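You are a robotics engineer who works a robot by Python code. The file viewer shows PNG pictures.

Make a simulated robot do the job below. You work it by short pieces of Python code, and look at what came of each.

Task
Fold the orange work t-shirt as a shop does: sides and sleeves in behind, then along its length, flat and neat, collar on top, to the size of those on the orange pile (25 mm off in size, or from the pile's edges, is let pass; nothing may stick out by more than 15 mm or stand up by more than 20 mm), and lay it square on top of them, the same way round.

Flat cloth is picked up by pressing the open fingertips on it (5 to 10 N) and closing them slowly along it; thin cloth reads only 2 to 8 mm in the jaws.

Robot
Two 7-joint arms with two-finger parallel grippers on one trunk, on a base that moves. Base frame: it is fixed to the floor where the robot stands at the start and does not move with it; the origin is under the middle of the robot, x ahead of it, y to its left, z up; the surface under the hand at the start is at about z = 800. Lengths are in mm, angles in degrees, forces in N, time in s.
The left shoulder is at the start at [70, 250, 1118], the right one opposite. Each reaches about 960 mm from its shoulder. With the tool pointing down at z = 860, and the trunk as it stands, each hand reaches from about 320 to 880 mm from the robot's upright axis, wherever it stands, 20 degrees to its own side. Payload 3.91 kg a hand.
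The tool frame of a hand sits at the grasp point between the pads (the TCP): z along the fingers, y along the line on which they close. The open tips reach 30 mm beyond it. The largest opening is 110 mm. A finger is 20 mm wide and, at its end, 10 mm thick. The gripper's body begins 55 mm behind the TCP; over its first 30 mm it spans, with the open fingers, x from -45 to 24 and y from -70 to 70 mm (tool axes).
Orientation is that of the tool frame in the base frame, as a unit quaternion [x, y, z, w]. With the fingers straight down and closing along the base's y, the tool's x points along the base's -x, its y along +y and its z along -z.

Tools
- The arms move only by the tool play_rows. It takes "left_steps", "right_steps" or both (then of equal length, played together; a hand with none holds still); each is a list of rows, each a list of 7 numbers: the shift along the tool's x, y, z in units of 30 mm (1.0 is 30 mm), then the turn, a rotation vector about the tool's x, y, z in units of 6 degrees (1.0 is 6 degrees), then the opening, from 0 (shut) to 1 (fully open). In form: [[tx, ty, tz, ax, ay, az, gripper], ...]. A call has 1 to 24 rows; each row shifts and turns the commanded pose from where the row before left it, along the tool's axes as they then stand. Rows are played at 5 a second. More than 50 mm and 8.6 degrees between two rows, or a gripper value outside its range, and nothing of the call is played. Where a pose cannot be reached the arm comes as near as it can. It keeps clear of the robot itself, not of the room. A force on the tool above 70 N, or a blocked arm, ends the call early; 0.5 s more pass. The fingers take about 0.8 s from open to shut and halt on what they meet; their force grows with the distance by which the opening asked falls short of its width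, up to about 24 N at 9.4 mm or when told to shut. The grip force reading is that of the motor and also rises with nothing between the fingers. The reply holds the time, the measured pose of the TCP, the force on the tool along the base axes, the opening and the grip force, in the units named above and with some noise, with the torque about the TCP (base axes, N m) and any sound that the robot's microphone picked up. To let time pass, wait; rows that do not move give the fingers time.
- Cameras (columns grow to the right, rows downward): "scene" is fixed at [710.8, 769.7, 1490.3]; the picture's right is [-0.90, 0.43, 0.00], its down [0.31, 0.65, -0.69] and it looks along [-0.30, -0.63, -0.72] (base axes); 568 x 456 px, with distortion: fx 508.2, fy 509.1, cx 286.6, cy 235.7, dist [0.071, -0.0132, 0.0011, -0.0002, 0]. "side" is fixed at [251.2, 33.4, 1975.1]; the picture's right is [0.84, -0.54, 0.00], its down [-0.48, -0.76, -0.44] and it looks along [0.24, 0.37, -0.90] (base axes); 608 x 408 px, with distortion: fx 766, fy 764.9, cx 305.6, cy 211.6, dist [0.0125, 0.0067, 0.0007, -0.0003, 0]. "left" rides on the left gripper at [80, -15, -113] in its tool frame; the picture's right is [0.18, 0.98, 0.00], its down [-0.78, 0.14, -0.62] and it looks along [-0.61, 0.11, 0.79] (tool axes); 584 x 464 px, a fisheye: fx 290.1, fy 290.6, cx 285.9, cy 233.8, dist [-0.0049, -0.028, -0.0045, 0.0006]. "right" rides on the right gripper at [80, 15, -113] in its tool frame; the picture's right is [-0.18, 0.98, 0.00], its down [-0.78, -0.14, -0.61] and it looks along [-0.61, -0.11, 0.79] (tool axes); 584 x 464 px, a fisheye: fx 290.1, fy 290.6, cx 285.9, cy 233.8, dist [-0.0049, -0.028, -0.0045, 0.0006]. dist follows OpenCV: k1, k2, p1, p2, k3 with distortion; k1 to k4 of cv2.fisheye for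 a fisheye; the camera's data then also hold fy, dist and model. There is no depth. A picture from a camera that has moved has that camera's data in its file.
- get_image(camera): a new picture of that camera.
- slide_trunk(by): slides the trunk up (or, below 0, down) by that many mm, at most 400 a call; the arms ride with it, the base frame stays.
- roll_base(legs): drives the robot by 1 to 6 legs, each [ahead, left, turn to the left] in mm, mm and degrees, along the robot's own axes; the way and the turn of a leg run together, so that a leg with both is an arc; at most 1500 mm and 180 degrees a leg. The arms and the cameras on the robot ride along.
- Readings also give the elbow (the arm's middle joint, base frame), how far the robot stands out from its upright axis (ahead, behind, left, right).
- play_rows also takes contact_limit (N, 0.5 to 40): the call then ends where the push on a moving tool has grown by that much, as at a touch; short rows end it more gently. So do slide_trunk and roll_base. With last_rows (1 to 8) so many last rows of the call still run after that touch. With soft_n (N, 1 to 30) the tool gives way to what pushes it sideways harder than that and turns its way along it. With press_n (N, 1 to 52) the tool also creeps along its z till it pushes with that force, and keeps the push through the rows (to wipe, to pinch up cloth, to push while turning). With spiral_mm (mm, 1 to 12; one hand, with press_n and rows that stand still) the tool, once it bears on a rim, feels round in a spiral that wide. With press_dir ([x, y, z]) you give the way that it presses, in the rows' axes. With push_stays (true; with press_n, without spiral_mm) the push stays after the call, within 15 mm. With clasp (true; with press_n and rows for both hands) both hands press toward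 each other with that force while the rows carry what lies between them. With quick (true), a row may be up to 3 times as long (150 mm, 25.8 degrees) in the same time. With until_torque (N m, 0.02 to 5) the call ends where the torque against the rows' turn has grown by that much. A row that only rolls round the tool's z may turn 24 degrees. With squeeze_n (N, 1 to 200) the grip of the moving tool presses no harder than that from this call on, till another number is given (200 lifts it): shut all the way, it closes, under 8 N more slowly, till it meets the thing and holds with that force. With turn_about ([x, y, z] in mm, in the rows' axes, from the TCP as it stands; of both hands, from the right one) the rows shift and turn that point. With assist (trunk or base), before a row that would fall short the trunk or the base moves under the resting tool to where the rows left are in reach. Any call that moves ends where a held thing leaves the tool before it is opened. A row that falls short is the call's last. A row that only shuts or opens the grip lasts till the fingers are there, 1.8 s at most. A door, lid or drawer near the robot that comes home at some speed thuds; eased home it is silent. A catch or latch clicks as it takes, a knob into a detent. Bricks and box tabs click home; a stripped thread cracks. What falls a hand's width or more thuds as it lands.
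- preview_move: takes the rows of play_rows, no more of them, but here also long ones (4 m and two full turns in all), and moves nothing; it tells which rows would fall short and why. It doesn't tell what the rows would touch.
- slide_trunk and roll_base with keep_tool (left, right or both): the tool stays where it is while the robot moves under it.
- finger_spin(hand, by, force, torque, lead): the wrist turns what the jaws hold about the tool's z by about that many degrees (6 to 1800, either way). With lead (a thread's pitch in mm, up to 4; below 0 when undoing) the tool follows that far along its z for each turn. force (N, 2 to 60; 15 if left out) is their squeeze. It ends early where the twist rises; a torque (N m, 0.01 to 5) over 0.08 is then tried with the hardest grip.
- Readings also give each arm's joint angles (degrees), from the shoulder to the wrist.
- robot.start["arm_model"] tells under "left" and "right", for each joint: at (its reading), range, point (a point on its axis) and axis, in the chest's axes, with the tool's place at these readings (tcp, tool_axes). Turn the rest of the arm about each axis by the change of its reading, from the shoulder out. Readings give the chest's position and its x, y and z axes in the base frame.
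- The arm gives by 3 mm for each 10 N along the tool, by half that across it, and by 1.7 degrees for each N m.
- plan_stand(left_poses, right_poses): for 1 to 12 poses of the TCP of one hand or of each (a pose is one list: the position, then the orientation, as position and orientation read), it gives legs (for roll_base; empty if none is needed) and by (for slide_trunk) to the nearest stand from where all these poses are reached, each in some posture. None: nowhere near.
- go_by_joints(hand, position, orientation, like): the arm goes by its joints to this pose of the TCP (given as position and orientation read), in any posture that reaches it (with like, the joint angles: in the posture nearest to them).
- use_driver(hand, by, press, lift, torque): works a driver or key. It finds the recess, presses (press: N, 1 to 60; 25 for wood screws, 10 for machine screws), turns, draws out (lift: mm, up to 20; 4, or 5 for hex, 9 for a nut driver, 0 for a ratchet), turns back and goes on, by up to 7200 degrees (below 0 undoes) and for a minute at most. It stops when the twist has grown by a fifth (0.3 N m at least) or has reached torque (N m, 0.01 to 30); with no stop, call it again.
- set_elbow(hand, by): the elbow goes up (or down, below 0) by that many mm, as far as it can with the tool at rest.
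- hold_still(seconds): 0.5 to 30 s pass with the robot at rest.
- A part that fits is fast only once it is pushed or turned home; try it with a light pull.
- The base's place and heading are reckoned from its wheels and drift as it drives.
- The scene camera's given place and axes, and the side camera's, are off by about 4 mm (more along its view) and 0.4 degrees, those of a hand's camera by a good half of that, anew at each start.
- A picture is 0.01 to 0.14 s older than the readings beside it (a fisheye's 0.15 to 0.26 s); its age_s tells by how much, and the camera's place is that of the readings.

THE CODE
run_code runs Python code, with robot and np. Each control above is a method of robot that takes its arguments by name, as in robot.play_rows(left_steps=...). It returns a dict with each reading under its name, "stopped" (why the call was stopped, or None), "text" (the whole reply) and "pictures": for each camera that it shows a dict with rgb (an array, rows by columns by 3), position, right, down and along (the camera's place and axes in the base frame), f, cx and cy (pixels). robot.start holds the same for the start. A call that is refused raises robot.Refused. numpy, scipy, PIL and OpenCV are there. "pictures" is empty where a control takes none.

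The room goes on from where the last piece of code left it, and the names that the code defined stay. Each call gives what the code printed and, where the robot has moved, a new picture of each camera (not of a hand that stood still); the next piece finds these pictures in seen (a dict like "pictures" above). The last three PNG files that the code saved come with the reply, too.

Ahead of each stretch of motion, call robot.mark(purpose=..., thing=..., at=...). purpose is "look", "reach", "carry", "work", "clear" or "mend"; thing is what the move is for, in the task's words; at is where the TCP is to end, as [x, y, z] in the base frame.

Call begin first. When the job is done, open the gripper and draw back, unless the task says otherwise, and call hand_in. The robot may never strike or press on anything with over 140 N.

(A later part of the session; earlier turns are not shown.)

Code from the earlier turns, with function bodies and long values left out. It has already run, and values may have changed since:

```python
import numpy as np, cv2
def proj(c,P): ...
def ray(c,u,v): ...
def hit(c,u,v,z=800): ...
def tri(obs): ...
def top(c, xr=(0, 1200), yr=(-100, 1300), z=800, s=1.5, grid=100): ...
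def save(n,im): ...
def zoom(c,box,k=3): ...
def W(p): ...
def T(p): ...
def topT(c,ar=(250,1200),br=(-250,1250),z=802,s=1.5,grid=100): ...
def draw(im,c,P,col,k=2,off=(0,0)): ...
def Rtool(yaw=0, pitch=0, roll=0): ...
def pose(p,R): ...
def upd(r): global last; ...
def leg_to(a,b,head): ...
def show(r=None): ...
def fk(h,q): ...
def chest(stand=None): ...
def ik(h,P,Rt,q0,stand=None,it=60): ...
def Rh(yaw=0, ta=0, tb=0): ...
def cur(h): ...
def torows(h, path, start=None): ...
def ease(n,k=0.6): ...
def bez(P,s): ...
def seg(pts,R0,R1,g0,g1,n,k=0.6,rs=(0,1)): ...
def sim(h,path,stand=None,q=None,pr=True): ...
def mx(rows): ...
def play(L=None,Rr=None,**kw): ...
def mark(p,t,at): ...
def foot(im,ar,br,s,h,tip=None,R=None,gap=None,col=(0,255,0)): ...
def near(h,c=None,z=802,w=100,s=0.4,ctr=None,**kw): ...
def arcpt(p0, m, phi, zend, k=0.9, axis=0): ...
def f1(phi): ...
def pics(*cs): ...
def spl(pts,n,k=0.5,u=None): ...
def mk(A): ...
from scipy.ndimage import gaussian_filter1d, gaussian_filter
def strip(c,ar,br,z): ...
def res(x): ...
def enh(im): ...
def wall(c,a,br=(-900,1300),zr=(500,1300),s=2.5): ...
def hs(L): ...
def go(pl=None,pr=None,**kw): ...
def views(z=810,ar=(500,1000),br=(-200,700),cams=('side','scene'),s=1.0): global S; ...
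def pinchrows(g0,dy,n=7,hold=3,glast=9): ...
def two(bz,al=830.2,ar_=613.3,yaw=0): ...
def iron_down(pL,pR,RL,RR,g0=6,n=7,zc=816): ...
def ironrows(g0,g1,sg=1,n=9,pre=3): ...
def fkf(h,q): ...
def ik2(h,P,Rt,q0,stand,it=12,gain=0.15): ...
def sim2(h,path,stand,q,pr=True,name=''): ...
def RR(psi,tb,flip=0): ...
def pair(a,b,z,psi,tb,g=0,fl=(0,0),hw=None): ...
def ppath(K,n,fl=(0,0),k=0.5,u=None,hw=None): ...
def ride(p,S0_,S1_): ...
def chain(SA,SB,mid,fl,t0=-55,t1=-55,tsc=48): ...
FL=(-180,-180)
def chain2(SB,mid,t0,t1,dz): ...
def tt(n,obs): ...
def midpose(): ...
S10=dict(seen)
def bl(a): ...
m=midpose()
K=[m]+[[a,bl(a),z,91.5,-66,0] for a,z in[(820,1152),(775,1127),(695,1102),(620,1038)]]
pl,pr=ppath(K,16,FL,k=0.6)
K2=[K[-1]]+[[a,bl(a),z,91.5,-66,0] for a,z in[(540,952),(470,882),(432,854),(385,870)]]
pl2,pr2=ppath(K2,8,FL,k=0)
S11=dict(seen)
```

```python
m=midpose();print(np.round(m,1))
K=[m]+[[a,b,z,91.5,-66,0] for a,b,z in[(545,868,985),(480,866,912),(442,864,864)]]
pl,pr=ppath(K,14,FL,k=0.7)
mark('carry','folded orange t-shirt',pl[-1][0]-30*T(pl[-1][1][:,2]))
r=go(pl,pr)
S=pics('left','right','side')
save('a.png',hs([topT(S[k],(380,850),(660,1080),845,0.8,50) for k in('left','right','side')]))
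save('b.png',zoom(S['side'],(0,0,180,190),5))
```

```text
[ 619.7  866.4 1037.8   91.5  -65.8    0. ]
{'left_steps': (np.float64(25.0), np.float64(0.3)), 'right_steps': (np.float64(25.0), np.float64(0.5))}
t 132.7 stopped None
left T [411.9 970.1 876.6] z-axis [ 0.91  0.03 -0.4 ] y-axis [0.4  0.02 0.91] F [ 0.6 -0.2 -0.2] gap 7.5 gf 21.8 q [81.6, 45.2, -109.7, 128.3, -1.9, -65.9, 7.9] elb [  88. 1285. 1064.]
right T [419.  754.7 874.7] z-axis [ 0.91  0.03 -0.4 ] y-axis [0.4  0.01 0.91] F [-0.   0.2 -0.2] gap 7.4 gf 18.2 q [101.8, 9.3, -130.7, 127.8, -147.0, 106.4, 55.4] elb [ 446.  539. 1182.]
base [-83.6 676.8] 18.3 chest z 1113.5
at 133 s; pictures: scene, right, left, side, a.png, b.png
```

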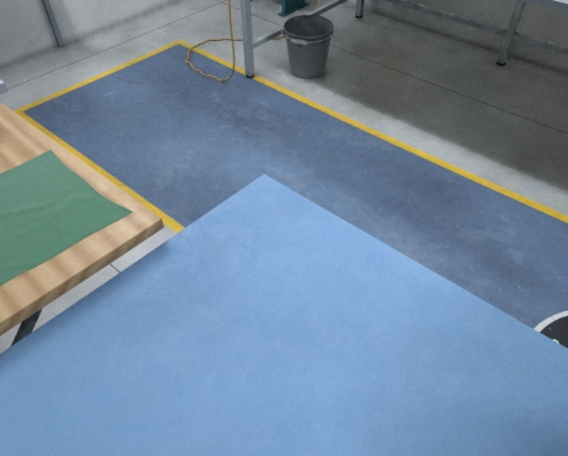

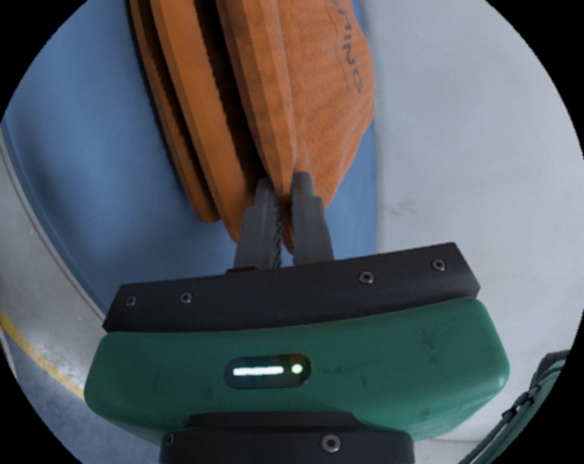

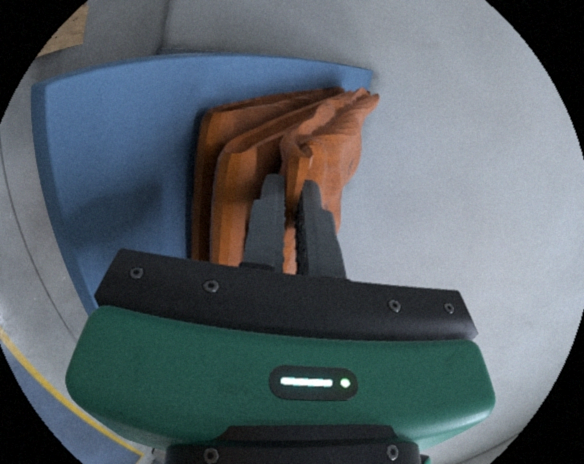

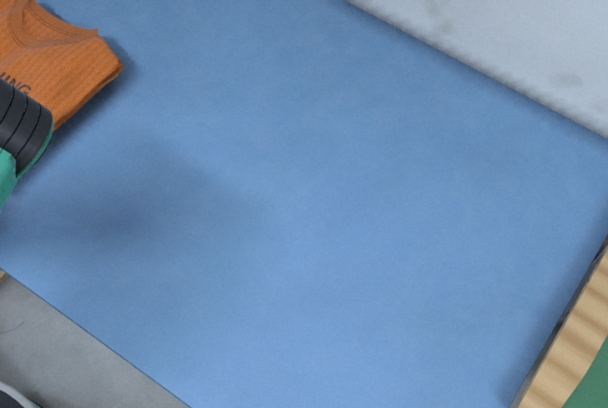

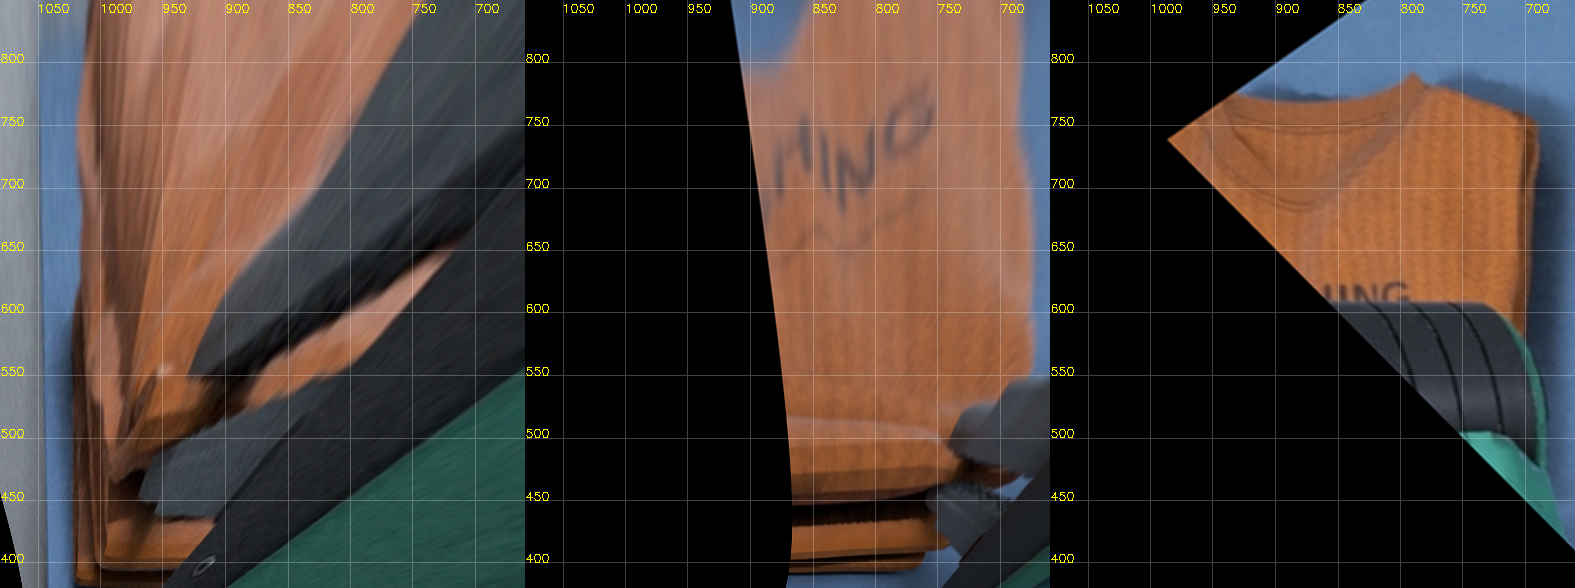

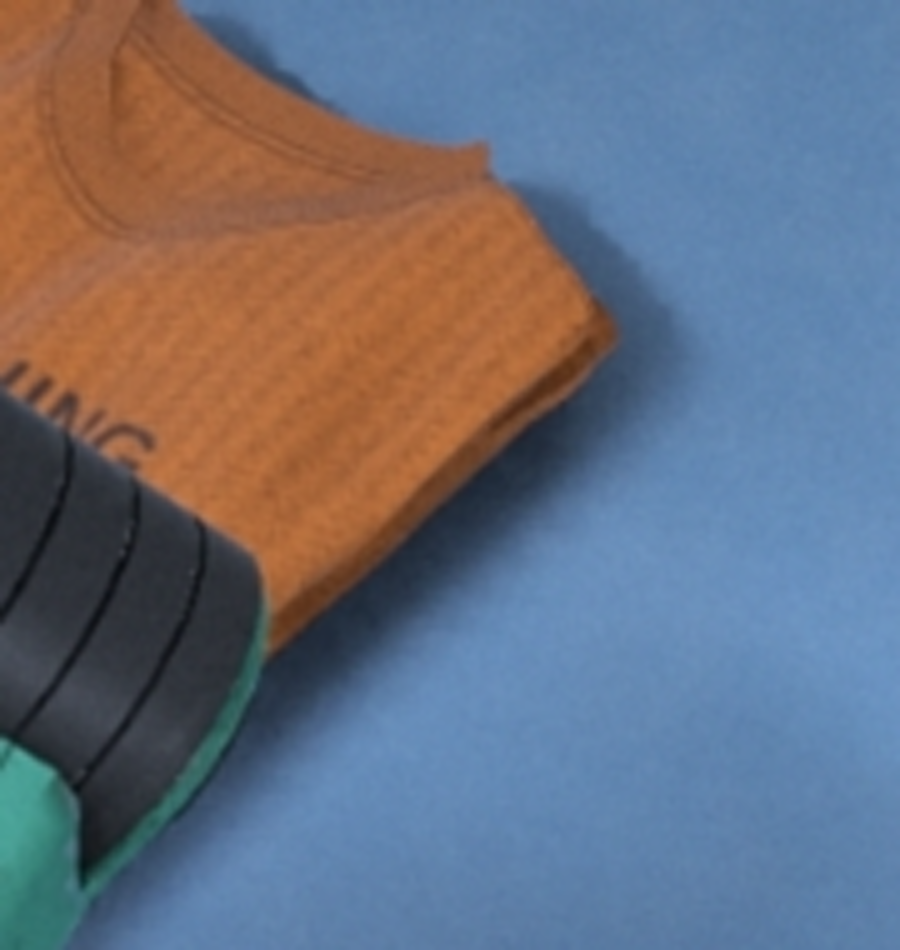

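```python
S12=dict(seen)
save('a.png',hs([zoom(S12['left'],(180,60,400,280),4),zoom(S12['right'],(150,0,400,260),3)[:,:]]))
save('b.png',zoom(S12['left'],(270,70,400,200),7))
def ata(c,u,v,a):
    p=T(c['position']);d=T(ray(c,u,v));return (p+d*(a-p[0])/d[0]).round(0)
def atb(c,u,v,b):
    p=T(c['position']);d=T(ray(c,u,v));return (p+d*(b-p[1])/d[1]).round(0)
print(T(S12['left']['position']).round(0),T(S12['right']['position']).round(0))
for n,uv,a in[('pile far L',(338,90),738),('hem L',(365,90),745),('sh L',(379,97),745),('pile low near L',(203,112),420),('pile top near L',(222,153),420),('my near L',(283,140),435),('my near L top',(305,152),430)]:
    print(n,ata(S12['left'],*uv,a))
for n,uv,a in[('pile low near R',(205,220),420),('pile top near R',(236,243),420),('my near R',(290,255),430),('my sh R',(374,112),745),('my mid R',(340,185),560)]:
    print(n,ata(S12['right'],*uv,a))
```

```text
[ 300. 1047.  909.] [320. 830. 933.]
pile far L [ 738. 1004.  813.]
hem L [ 745. 1016.  851.]
sh L [ 745. 1013.  873.]
pile low near L [ 420. 1009.  817.]
pile top near L [420. 989. 832.]
my near L [ 435. 1001.  858.]
my near L top [ 430. 1000.  872.]
pile low near R [420. 748. 821.]
pile top near R [420. 734. 839.]
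my near R [430. 722. 867.]
my sh R [745. 725. 867.]
my mid R [560. 698. 860.]
at 133 s; pictures: a.png, b.png
```

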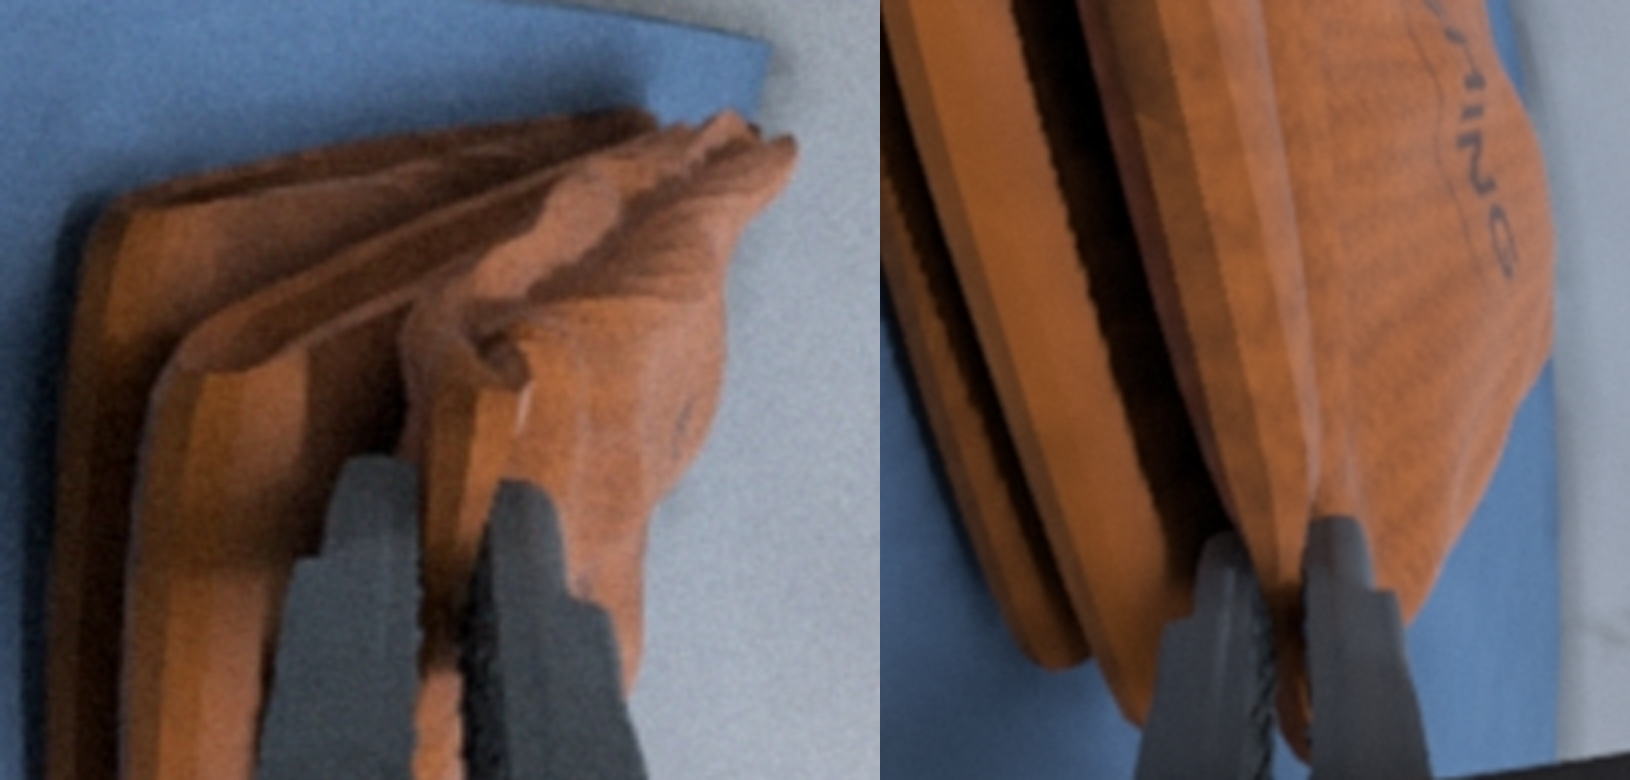

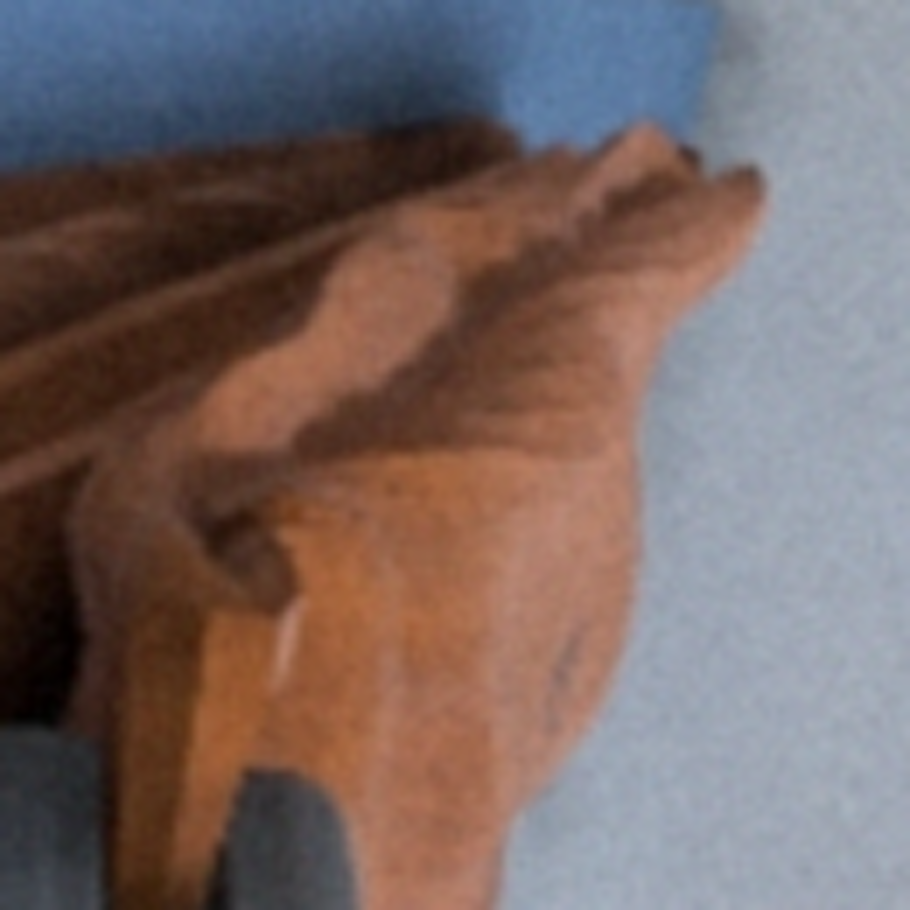

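```python
m=midpose();print(np.round(m,1))
A=[[439,865,859,91.5,-67,0],[438,865,856,91.5,-68,0],[438,865,858,91.5,-68,14],[437,865,862,91.5,-68,24],[432,865,864,91.5,-68,26],[422,865,865,91.5,-67,26],[408,865,867,91.5,-65,26],[396,865,875,91.5,-62,26]]
P=[pair(*p,fl=FL) for p in A]
mark('clear','let go of the folded t-shirt',P[-1][0][0]-30*T(P[-1][0][1][:,2]))
r=go([p[0] for p in P],[p[1] for p in P])
if r is not None:
    tp,R=cur('left');pl=seg([tp,[390,980,960],[560,985,960]],R,Rh(-90,25),26,26,13)
    tp,R=cur('right');pr=seg([tp,[395,750,960],[570,660,960]],R,Rh(-90,10),26,26,13)
    mark('reach','side edges of the folded t-shirt',[565,660,990])
    r=go(pl,pr)
S=pics('left','right','side')
save('a.png',hs([topT(S[k],(380,850),(640,1080),855,0.8,50) for k in('left','right','side')]))
```

```text
[442.9 863.2 863.5  91.9 -66.1   0. ]
{'left_steps': (np.float64(14.7), np.float64(3.0)), 'right_steps': (np.float64(14.7), np.float64(3.0))}
t 135.4 stopped None
left T [366.6 971.9 888.2] z-axis [ 0.88  0.02 -0.47] y-axis [0.47 0.01 0.88] F [-0.4  0.2 -0.1] gap 25.8 gf 0.1 q [83.5, 49.2, -110.3, 135.9, 3.1, -68.6, 4.9] elb [  65. 1298. 1076.]
right T [372.7 755.5 889.1] z-axis [ 0.89  0.03 -0.46] y-axis [0.46 0.01 0.89] F [0.  0.1 0. ] gap 26.4 gf 0.1 q [106.1, 3.8, -129.0, 132.5, -136.4, 106.4, 62.3] elb [ 430.  575. 1213.]
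base [-83.6 676.8] 18.3 chest z 1113.6
{'left_steps': (np.float64(24.6), np.float64(3.8)), 'right_steps': (np.float64(28.7), np.float64(5.4))}
t 139.2 stopped None
left T [547.6 983.6 987.1] z-axis [ 0.42  0.   -0.91] y-axis [ 0.91 -0.    0.42] F [ 0.   0.  -0.1] gap 25.8 gf 0.1 q [103.6, 28.7, -102.2, 91.1, 83.7, -66.4, -43.5] elb [ 176. 1213. 1195.]
right T [563.9 659.6 988.4] z-axis [ 0.17 -0.   -0.98] y-axis [ 0.98 -0.    0.17] F [ 0.2 -0.4  0. ] gap 26.4 gf 0.0 q [114.4, 42.2, -113.0, 103.1, -83.9, 77.8, -13.4] elb [ 410.  311. 1235.]
base [-83.6 676.8] 18.3 chest z 1114.0
at 139 s; pictures: scene, right, left, side, a.png
```

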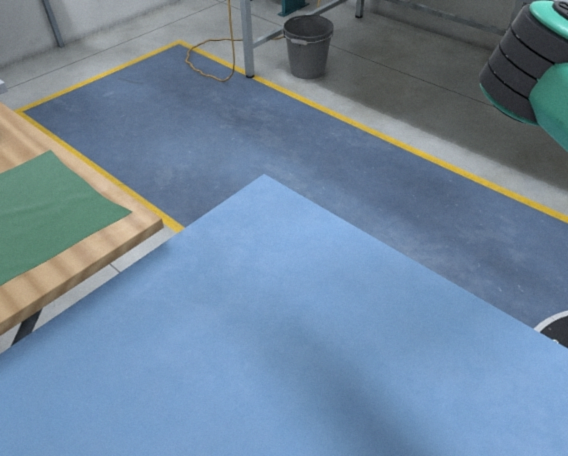

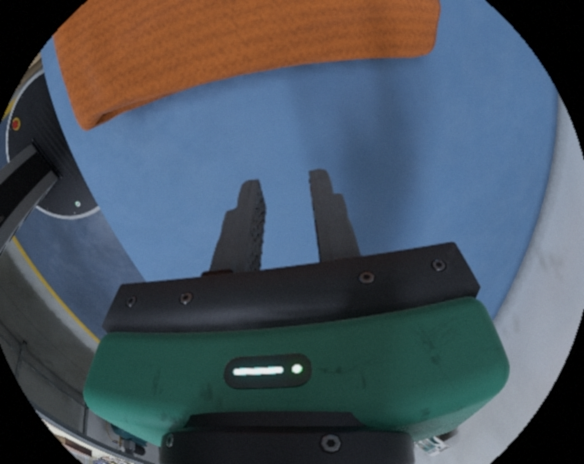

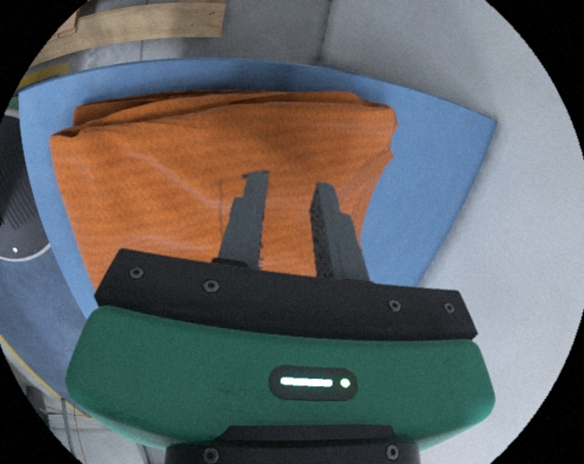

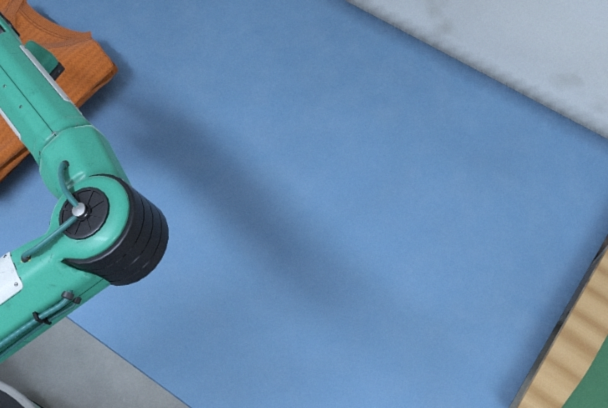

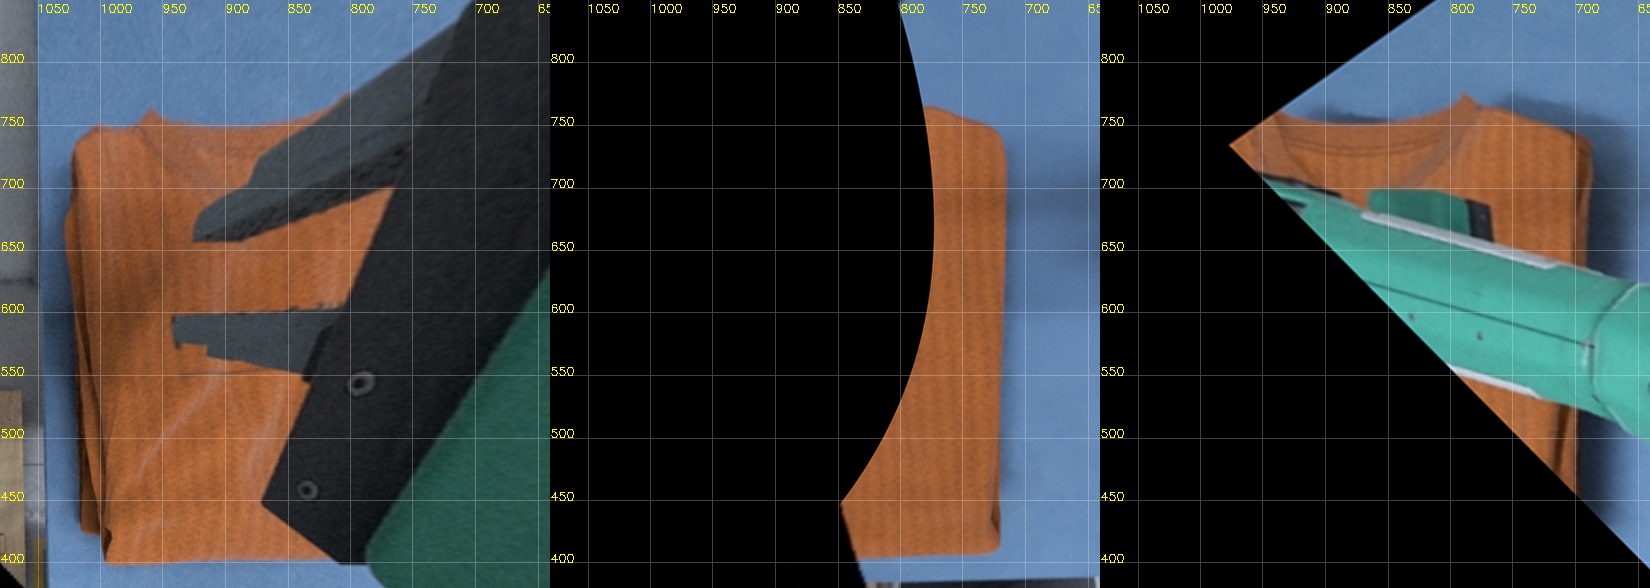

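```python
S13=dict(seen)
for n,c,uv in[('L dome',S12['left'],(361,140)),('L dome',S12['left'],(360,160)),('L dome',S12['left'],(350,180)),('L',S12['left'],(341,200)),('L',S12['left'],(365,115)),('R dome',S12['right'],(375,95)),('R',S12['right'],(370,50)),('R',S12['right'],(358,20)),('R',S12['right'],(355,150))]:
    print(n,[ata(c,*uv,a) for a in(520,600,700)])
tt('G letter',[(S12['right'],357,85),(S12['side'],27,88)])
save('a.png',zoom(S13['left'],(30,60,430,300),4))
save('b.png',zoom(S13['right'],(40,0,460,150),4))
```

```text
L dome [array([520., 993., 888.]), array([600., 974., 880.]), array([700., 950., 871.])]
L dome [array([520., 978., 892.]), array([600., 952., 886.]), array([700., 921., 878.])]
L dome [array([520., 959., 889.]), array([600., 926., 882.]), array([700., 886., 874.])]
L [array([520., 939., 888.]), array([600., 899., 880.]), array([700., 850., 871.])]
L [array([ 520., 1013.,  885.]), array([ 600., 1001.,  877.]), array([700., 986., 866.])]
R dome [array([520., 793., 904.]), array([600., 778., 892.]), array([700., 760., 877.])]
R [array([520., 825., 903.]), array([600., 823., 891.]), array([700., 821., 876.])]
R [array([520., 847., 898.]), array([600., 854., 884.]), array([700., 862., 867.])]
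R [array([520., 751., 886.]), array([600., 720., 867.]), array([700., 680., 844.])]
G letter [612. 785. 871.] [2.5 2.5]
at 139 s; pictures: a.png, b.png
```

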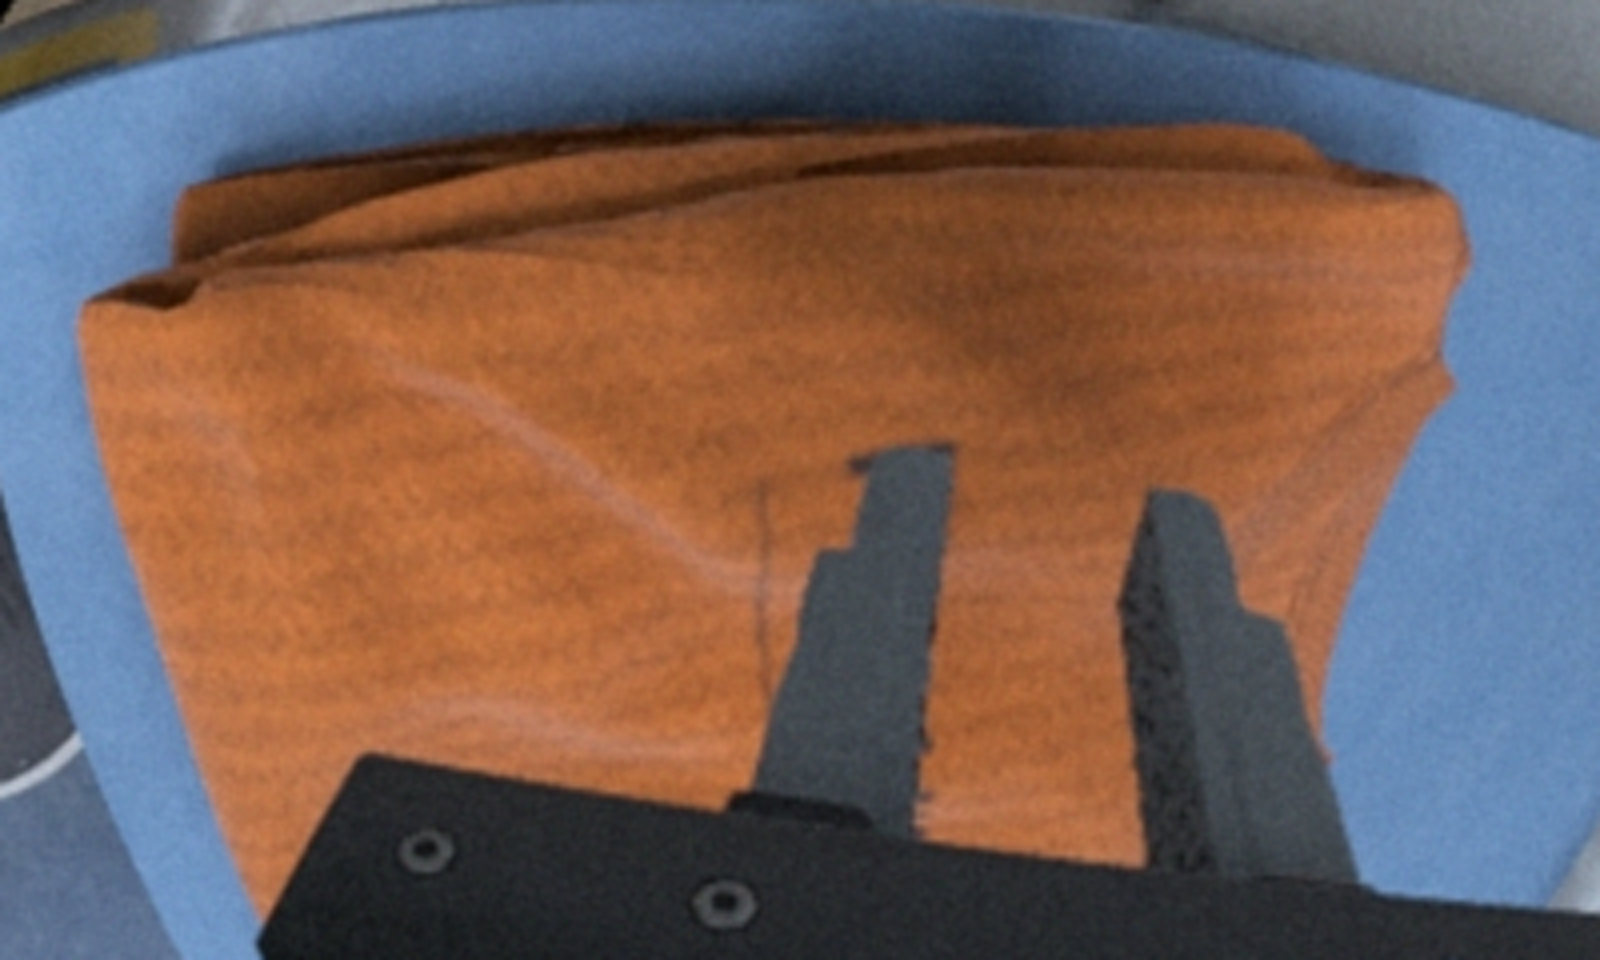

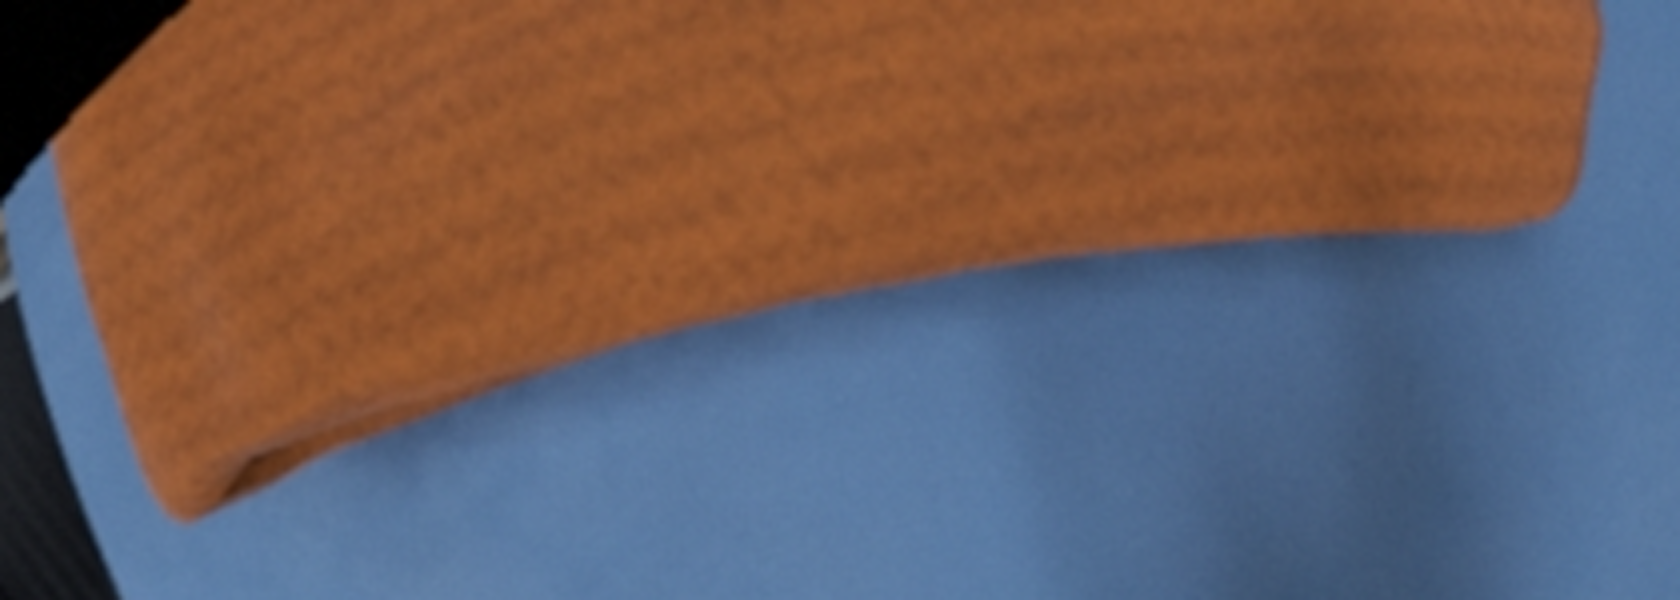

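```python
tp,R=cur('left');pl=seg([tp,[590,1045,958]],R,Rh(-90,20,3),26,60,5,k=0.3)
tp,R=cur('right');pr=seg([tp,[620,675,925]],R,Rh(-90,4,-8),26,70,5,k=0.3)
mark('reach','side edges of the folded t-shirt',[652,1045,860])
r=go(pl,pr)
S14=pics('left','right','side')
def hp(im,s1=0.8,s2=7):
    g=im.astype(np.float32);m=((g[...,0]>1.45*g[...,2])&(g[...,0]>g[...,1]*1.2)&(g[...,0]>45)).astype(np.float32)
    m=cv2.erode(m,np.ones((3,3)));v=np.log(g[...,0]*0.6+g[...,1]*0.4+5)
    b=lambda x,s:cv2.GaussianBlur(x,(0,0),s)
    return (b(v*m,s1)/(b(m,s1)+1e-3)-b(v*m,s2)/(b(m,s2)+1e-3))*m,m
def sweep(pairs,ar=(390,790),br=(690,1050),zs=np.arange(826,906,2.),win=9,s=1.0):
    C=[];Wt=[]
    for z in zs:
        num=0;w=0
        for c1,c2 in pairs:
            (A,mA),(B,mB)=hp(topT(c1,ar,br,z,s,0)),hp(topT(c2,ar,br,z,s,0));m=mA*mB
            b=lambda x:cv2.GaussianBlur(x,(0,0),win)
            ww=b(m);n=b(A*B*m)/np.sqrt(b(A*A*m)*b(B*B*m)+1e-12)
            num=num+n*(ww>0.4);w=w+(ww>0.4)
        C.append(np.where(w>0,num/np.maximum(w,1),-1))
    C=gaussian_filter1d(np.array(C),1,axis=0);return zs[C.argmax(0)],C.max(0)
def hplot(H,Q,ar=(390,790),br=(690,1050),th=0.3,k=2):
    im=cv2.applyColorMap(np.clip((H-830)/70*255,0,255).astype(np.uint8),cv2.COLORMAP_JET)[...,::-1].copy();im[Q<th]=40
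    im=cv2.resize(im,None,fx=k,fy=k,interpolation=cv2.INTER_NEAREST)
    for a in range(ar[0]+20,ar[1],30):
        for b in range(br[0]+20,br[1],30):
            i,j=ar[1]-a,br[1]-b
            if Q[i,j]>=th:cv2.putText(im,str(int(H[i,j]-800)),(j*k-8,i*k+4),0,0.45,(0,0,0),1)
        cv2.putText(im,str(a),(0,(ar[1]-a)*k+4),0,0.4,(255,255,255),1)
    for b in range(br[0]+20,br[1],30):cv2.putText(im,str(b),((br[1]-b)*k-12,12),0,0.4,(255,255,255),1)
    return im
H,Q=sweep([(S13['left'],S14['left'])]);H2,Q2=sweep([(S13['right'],S14['right'])])
save('a.png',hs([hplot(H,Q),hplot(H2,Q2)]))
```

```text
{'left_steps': (np.float64(15.8), np.float64(1.3)), 'right_steps': (np.float64(15.5), np.float64(2.3))}
t 140.7 stopped None
left T [ 579.1 1043.8  985.7] z-axis [ 0.34  0.05 -0.94] y-axis [ 0.94 -0.02  0.34] F [-0.2 -0.2  0.2] gap 59.7 gf 0.1 q [103.0, 27.5, -102.9, 79.1, 88.9, -69.9, -56.7] elb [ 182. 1207. 1192.]
right T [617.8 679.5 955.3] z-axis [ 0.07 -0.14 -0.99] y-axis [1.   0.01 0.07] F [-0.1 -0.2  0. ] gap 70.4 gf 0.1 q [108.7, 32.5, -114.1, 85.3, -79.7, 83.5, -22.7] elb [ 437.  379. 1218.]
base [-83.6 676.8] 18.3 chest z 1113.9
at 141 s; pictures: scene, right, left, side, a.png
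```

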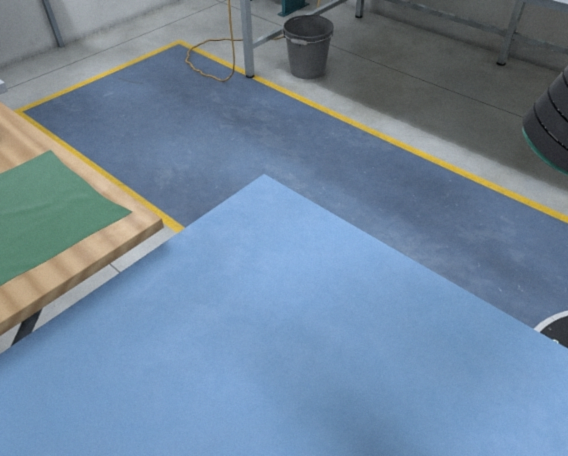

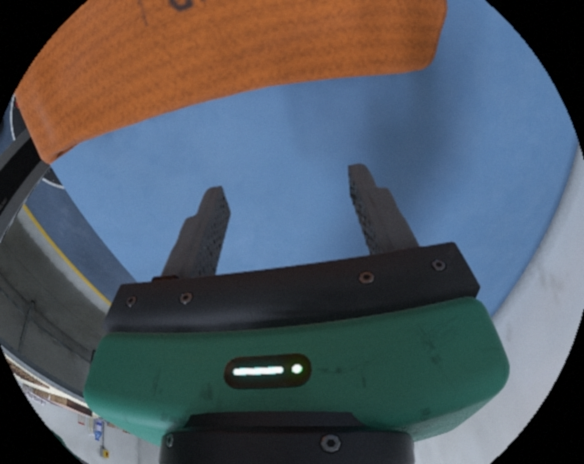

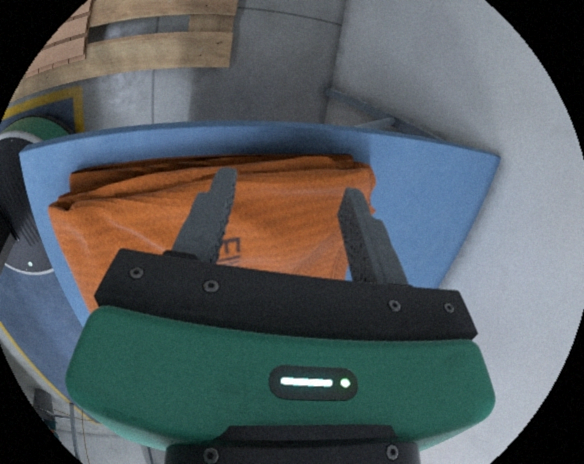

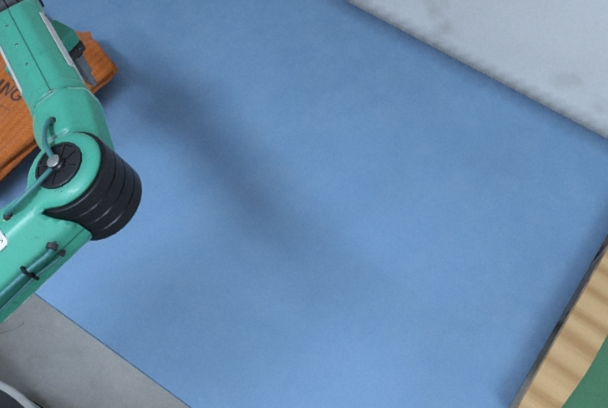

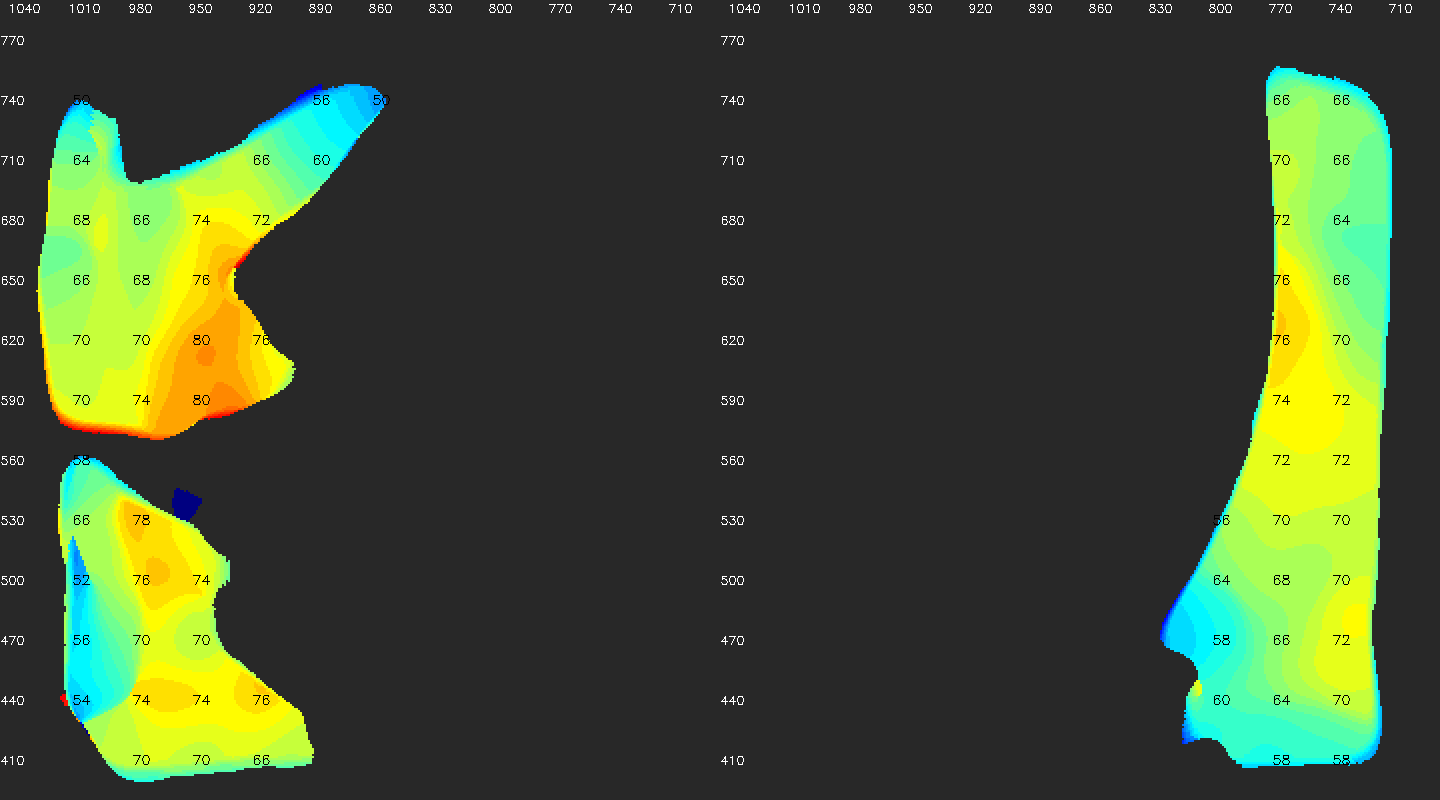

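```python
RL=Rh(-90,0,14);RRt=Rh(-90,0,-14)
tp,R=cur('left');pl=seg([tp,[652,1052,900],[652,1050,833]],R,RL,60,95,8)
tp,R=cur('right');pr=seg([tp,[658,690,880],[658,692,833]],R,RRt,70,105,8)
r=go(pl,pr)
if r is not None:
    tp,R=cur('left');pl=seg([tp,[652,1023,833]],R,RL,95,95,6)
    tp,R=cur('right');pr=seg([tp,[658,716,833]],R,RRt,105,105,6)
    mark('work','square the t-shirt on the pile',[652,1016,862])
    r=go(pl,pr,contact_limit=4)
S=pics('left','right','side')
save('a.png',hs([topT(S[k],(380,850),(640,1080),858,0.8,50) for k in('left','right','side')]))
```

```text
{'left_steps': (np.float64(24.3), np.float64(3.8)), 'right_steps': (np.float64(17.5), np.float64(1.2))}
t 143.9 stopped None
left T [ 652.4 1043.5  862.8] z-axis [-0.01  0.24 -0.97] y-axis [ 1.    0.01 -0.  ] F [-0.1 -0.2  0. ] gap 95.8 gf 0.1 q [89.7, -0.2, -108.0, 30.1, 91.6, -83.6, -77.1] elb [ 284. 1044. 1106.]
right T [658.2 698.7 862.1] z-axis [ 0.   -0.24 -0.97] y-axis [1. 0. 0.] F [ 0.1 -0.2 -0.1] gap 105.3 gf 0.1 q [98.9, 22.7, -117.3, 68.1, -80.0, 83.3, -29.1] elb [ 456.  450. 1163.]
base [-83.6 676.8] 18.3 chest z 1114.0
{'left_steps': (np.float64(6.0), np.float64(0.1)), 'right_steps': (np.float64(5.3), np.float64(0.0))}
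t 146.0 stopped stopped in row 6 (left hand): the force on the tool changed by as much as was asked; the commanded pose now lies on the row's line, as far along as the tool got
left T [ 651.6 1017.3  862.3] z-axis [-0.    0.24 -0.97] y-axis [ 1.  0. -0.] F [0.6 1.4 0.3] gap 95.2 gf 0.4 q [89.7, -1.0, -107.2, 32.5, 90.9, -83.9, -74.3] elb [ 286. 1038. 1107.]
right T [658.8 722.4 861.7] z-axis [-0.   -0.24 -0.97] y-axis [ 1.  0. -0.] F [ 0.  -1.3  0.6] gap 105.3 gf 0.1 q [98.0, 19.6, -116.6, 64.9, -79.5, 84.0, -29.2] elb [ 456.  472. 1159.]
base [-83.6 676.8] 18.3 chest z 1114.0
at 146 s; pictures: scene, right, left, side, a.png
```

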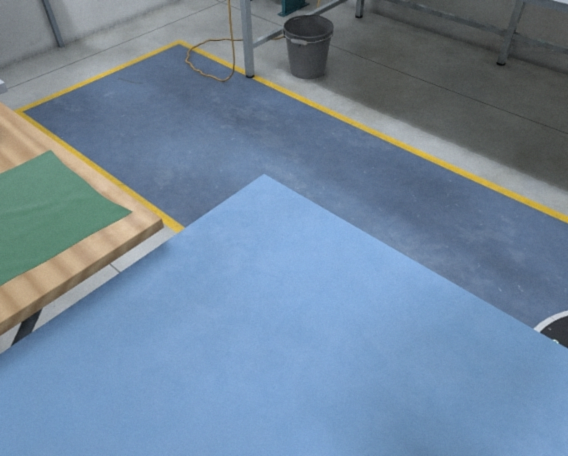

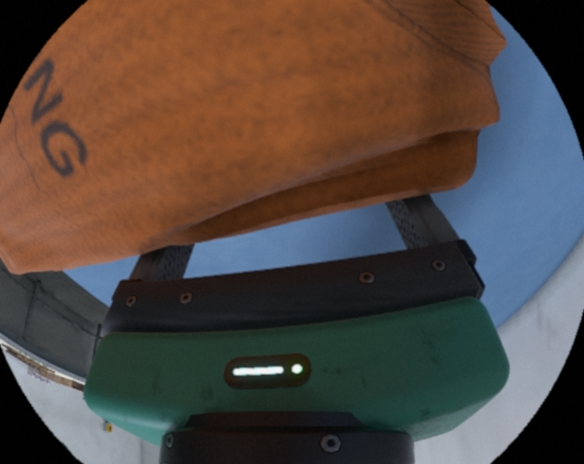

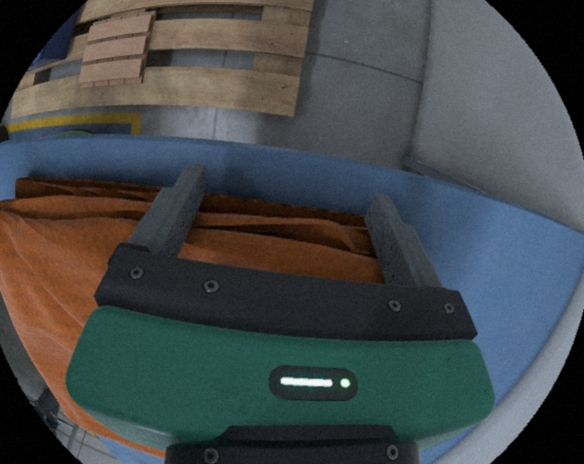

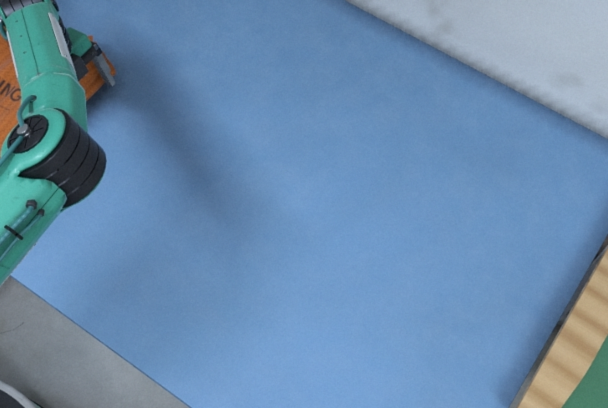

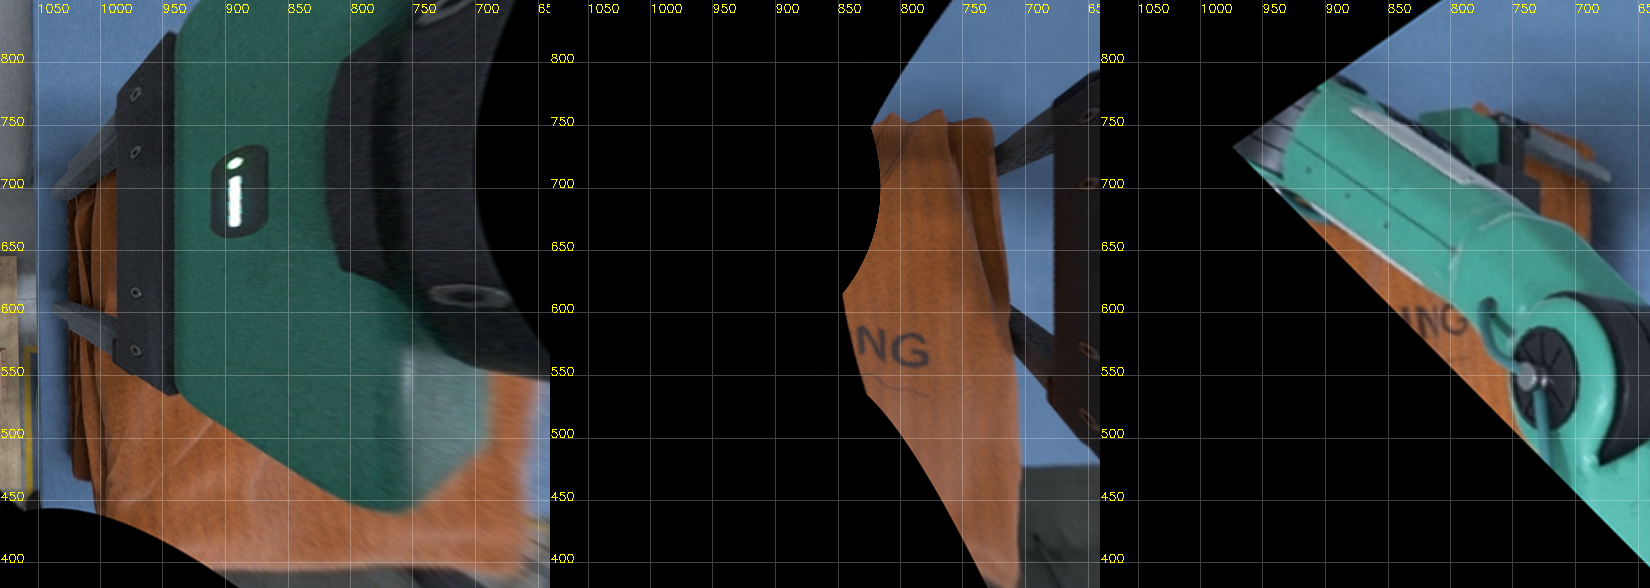

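```python
tp,R=cur('left');pl=seg([tp,[652,1055,838],[645,1040,930],[625,1000,985]],R,Rh(-90,0,4),95,110,9)
tp,R=cur('right');pr=seg([tp,[658,685,838],[650,690,930],[630,715,985]],R,Rh(-90,0,-18),105,110,9)
mark('reach','puffed chest of the t-shirt',[610,945,990])
r=go(pl,pr)
S15=pics('left','right','side')
tp,R=cur('left');pl=seg([tp,[605,945,965]],R,Rh(-90,0,0),110,110,4)
tp,R=cur('right');pr=seg([tp,[610,765,965]],R,Rh(-90,0,-8),110,110,4)
print('pair distance',np.linalg.norm(pl[-1][0]-pr[-1][0]))
pr=seg([tp,[610,745,965]],R,Rh(-90,0,-8),110,110,4);pl=seg([cur('left')[0],[605,955,965]],cur('left')[1],Rh(-90,0,0),110,110,4)
r=go(pl,pr)
S16=pics('left','right','side')
H,Q=sweep([(S15['left'],S16['left'])]);H2,Q2=sweep([(S15['right'],S16['right'])])
save('a.png',hs([hplot(H,Q),hplot(H2,Q2)]))
save('b.png',hs([topT(c,(380,820),(670,1070),866,0.9,50) for c in(S15['left'],S16['left'],S15['right'],S16['right'])]))
```

```text
{'left_steps': (np.float64(29.5), np.float64(1.5)), 'right_steps': (np.float64(28.7), np.float64(0.6))}
t 148.4 stopped None
left T [ 624.2  997.7 1014.1] z-axis [ 0.    0.08 -1.  ] y-axis [ 1. -0.  0.] F [-0.2 -0.  -0.1] gap 109.1 gf 0.0 q [100.7, 6.7, -98.0, 45.4, 98.0, -93.8, -70.9] elb [ 263. 1087. 1186.]
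right T [ 629.4  724.8 1013.8] z-axis [-0.   -0.31 -0.95] y-axis [ 1.   -0.01 -0.  ] F [ 0.1 -0.1 -0.1] gap 108.3 gf 0.1 q [110.1, 20.2, -112.9, 69.7, -75.0, 98.5, -26.9] elb [ 440.  463. 1239.]
base [-83.6 676.8] 18.3 chest z 1114.3
pair distance 180.06943105369106
{'left_steps': (np.float64(15.8), np.float64(1.4)), 'right_steps': (np.float64(11.4), np.float64(3.1))}
t 149.7 stopped None
left T [604.2 955.5 996.3] z-axis [ 0.   -0.01 -1.  ] y-axis [ 1. -0.  0.] F [ 0.   0.  -0.2] gap 109.1 gf 0.1 q [99.8, 9.0, -97.1, 54.4, 101.1, -90.5, -63.9] elb [ 257. 1101. 1179.]
right T [610.2 748.9 994.1] z-axis [ 0.   -0.14 -0.99] y-axis [1. 0. 0.] F [ 0.1 -0.2  0. ] gap 108.3 gf 0.1 q [108.9, 23.1, -110.6, 75.8, -73.4, 89.6, -23.0] elb [ 443.  444. 1229.]
base [-83.6 676.8] 18.3 chest z 1113.8
at 150 s; pictures: scene, right, left, side, a.png, b.png
```

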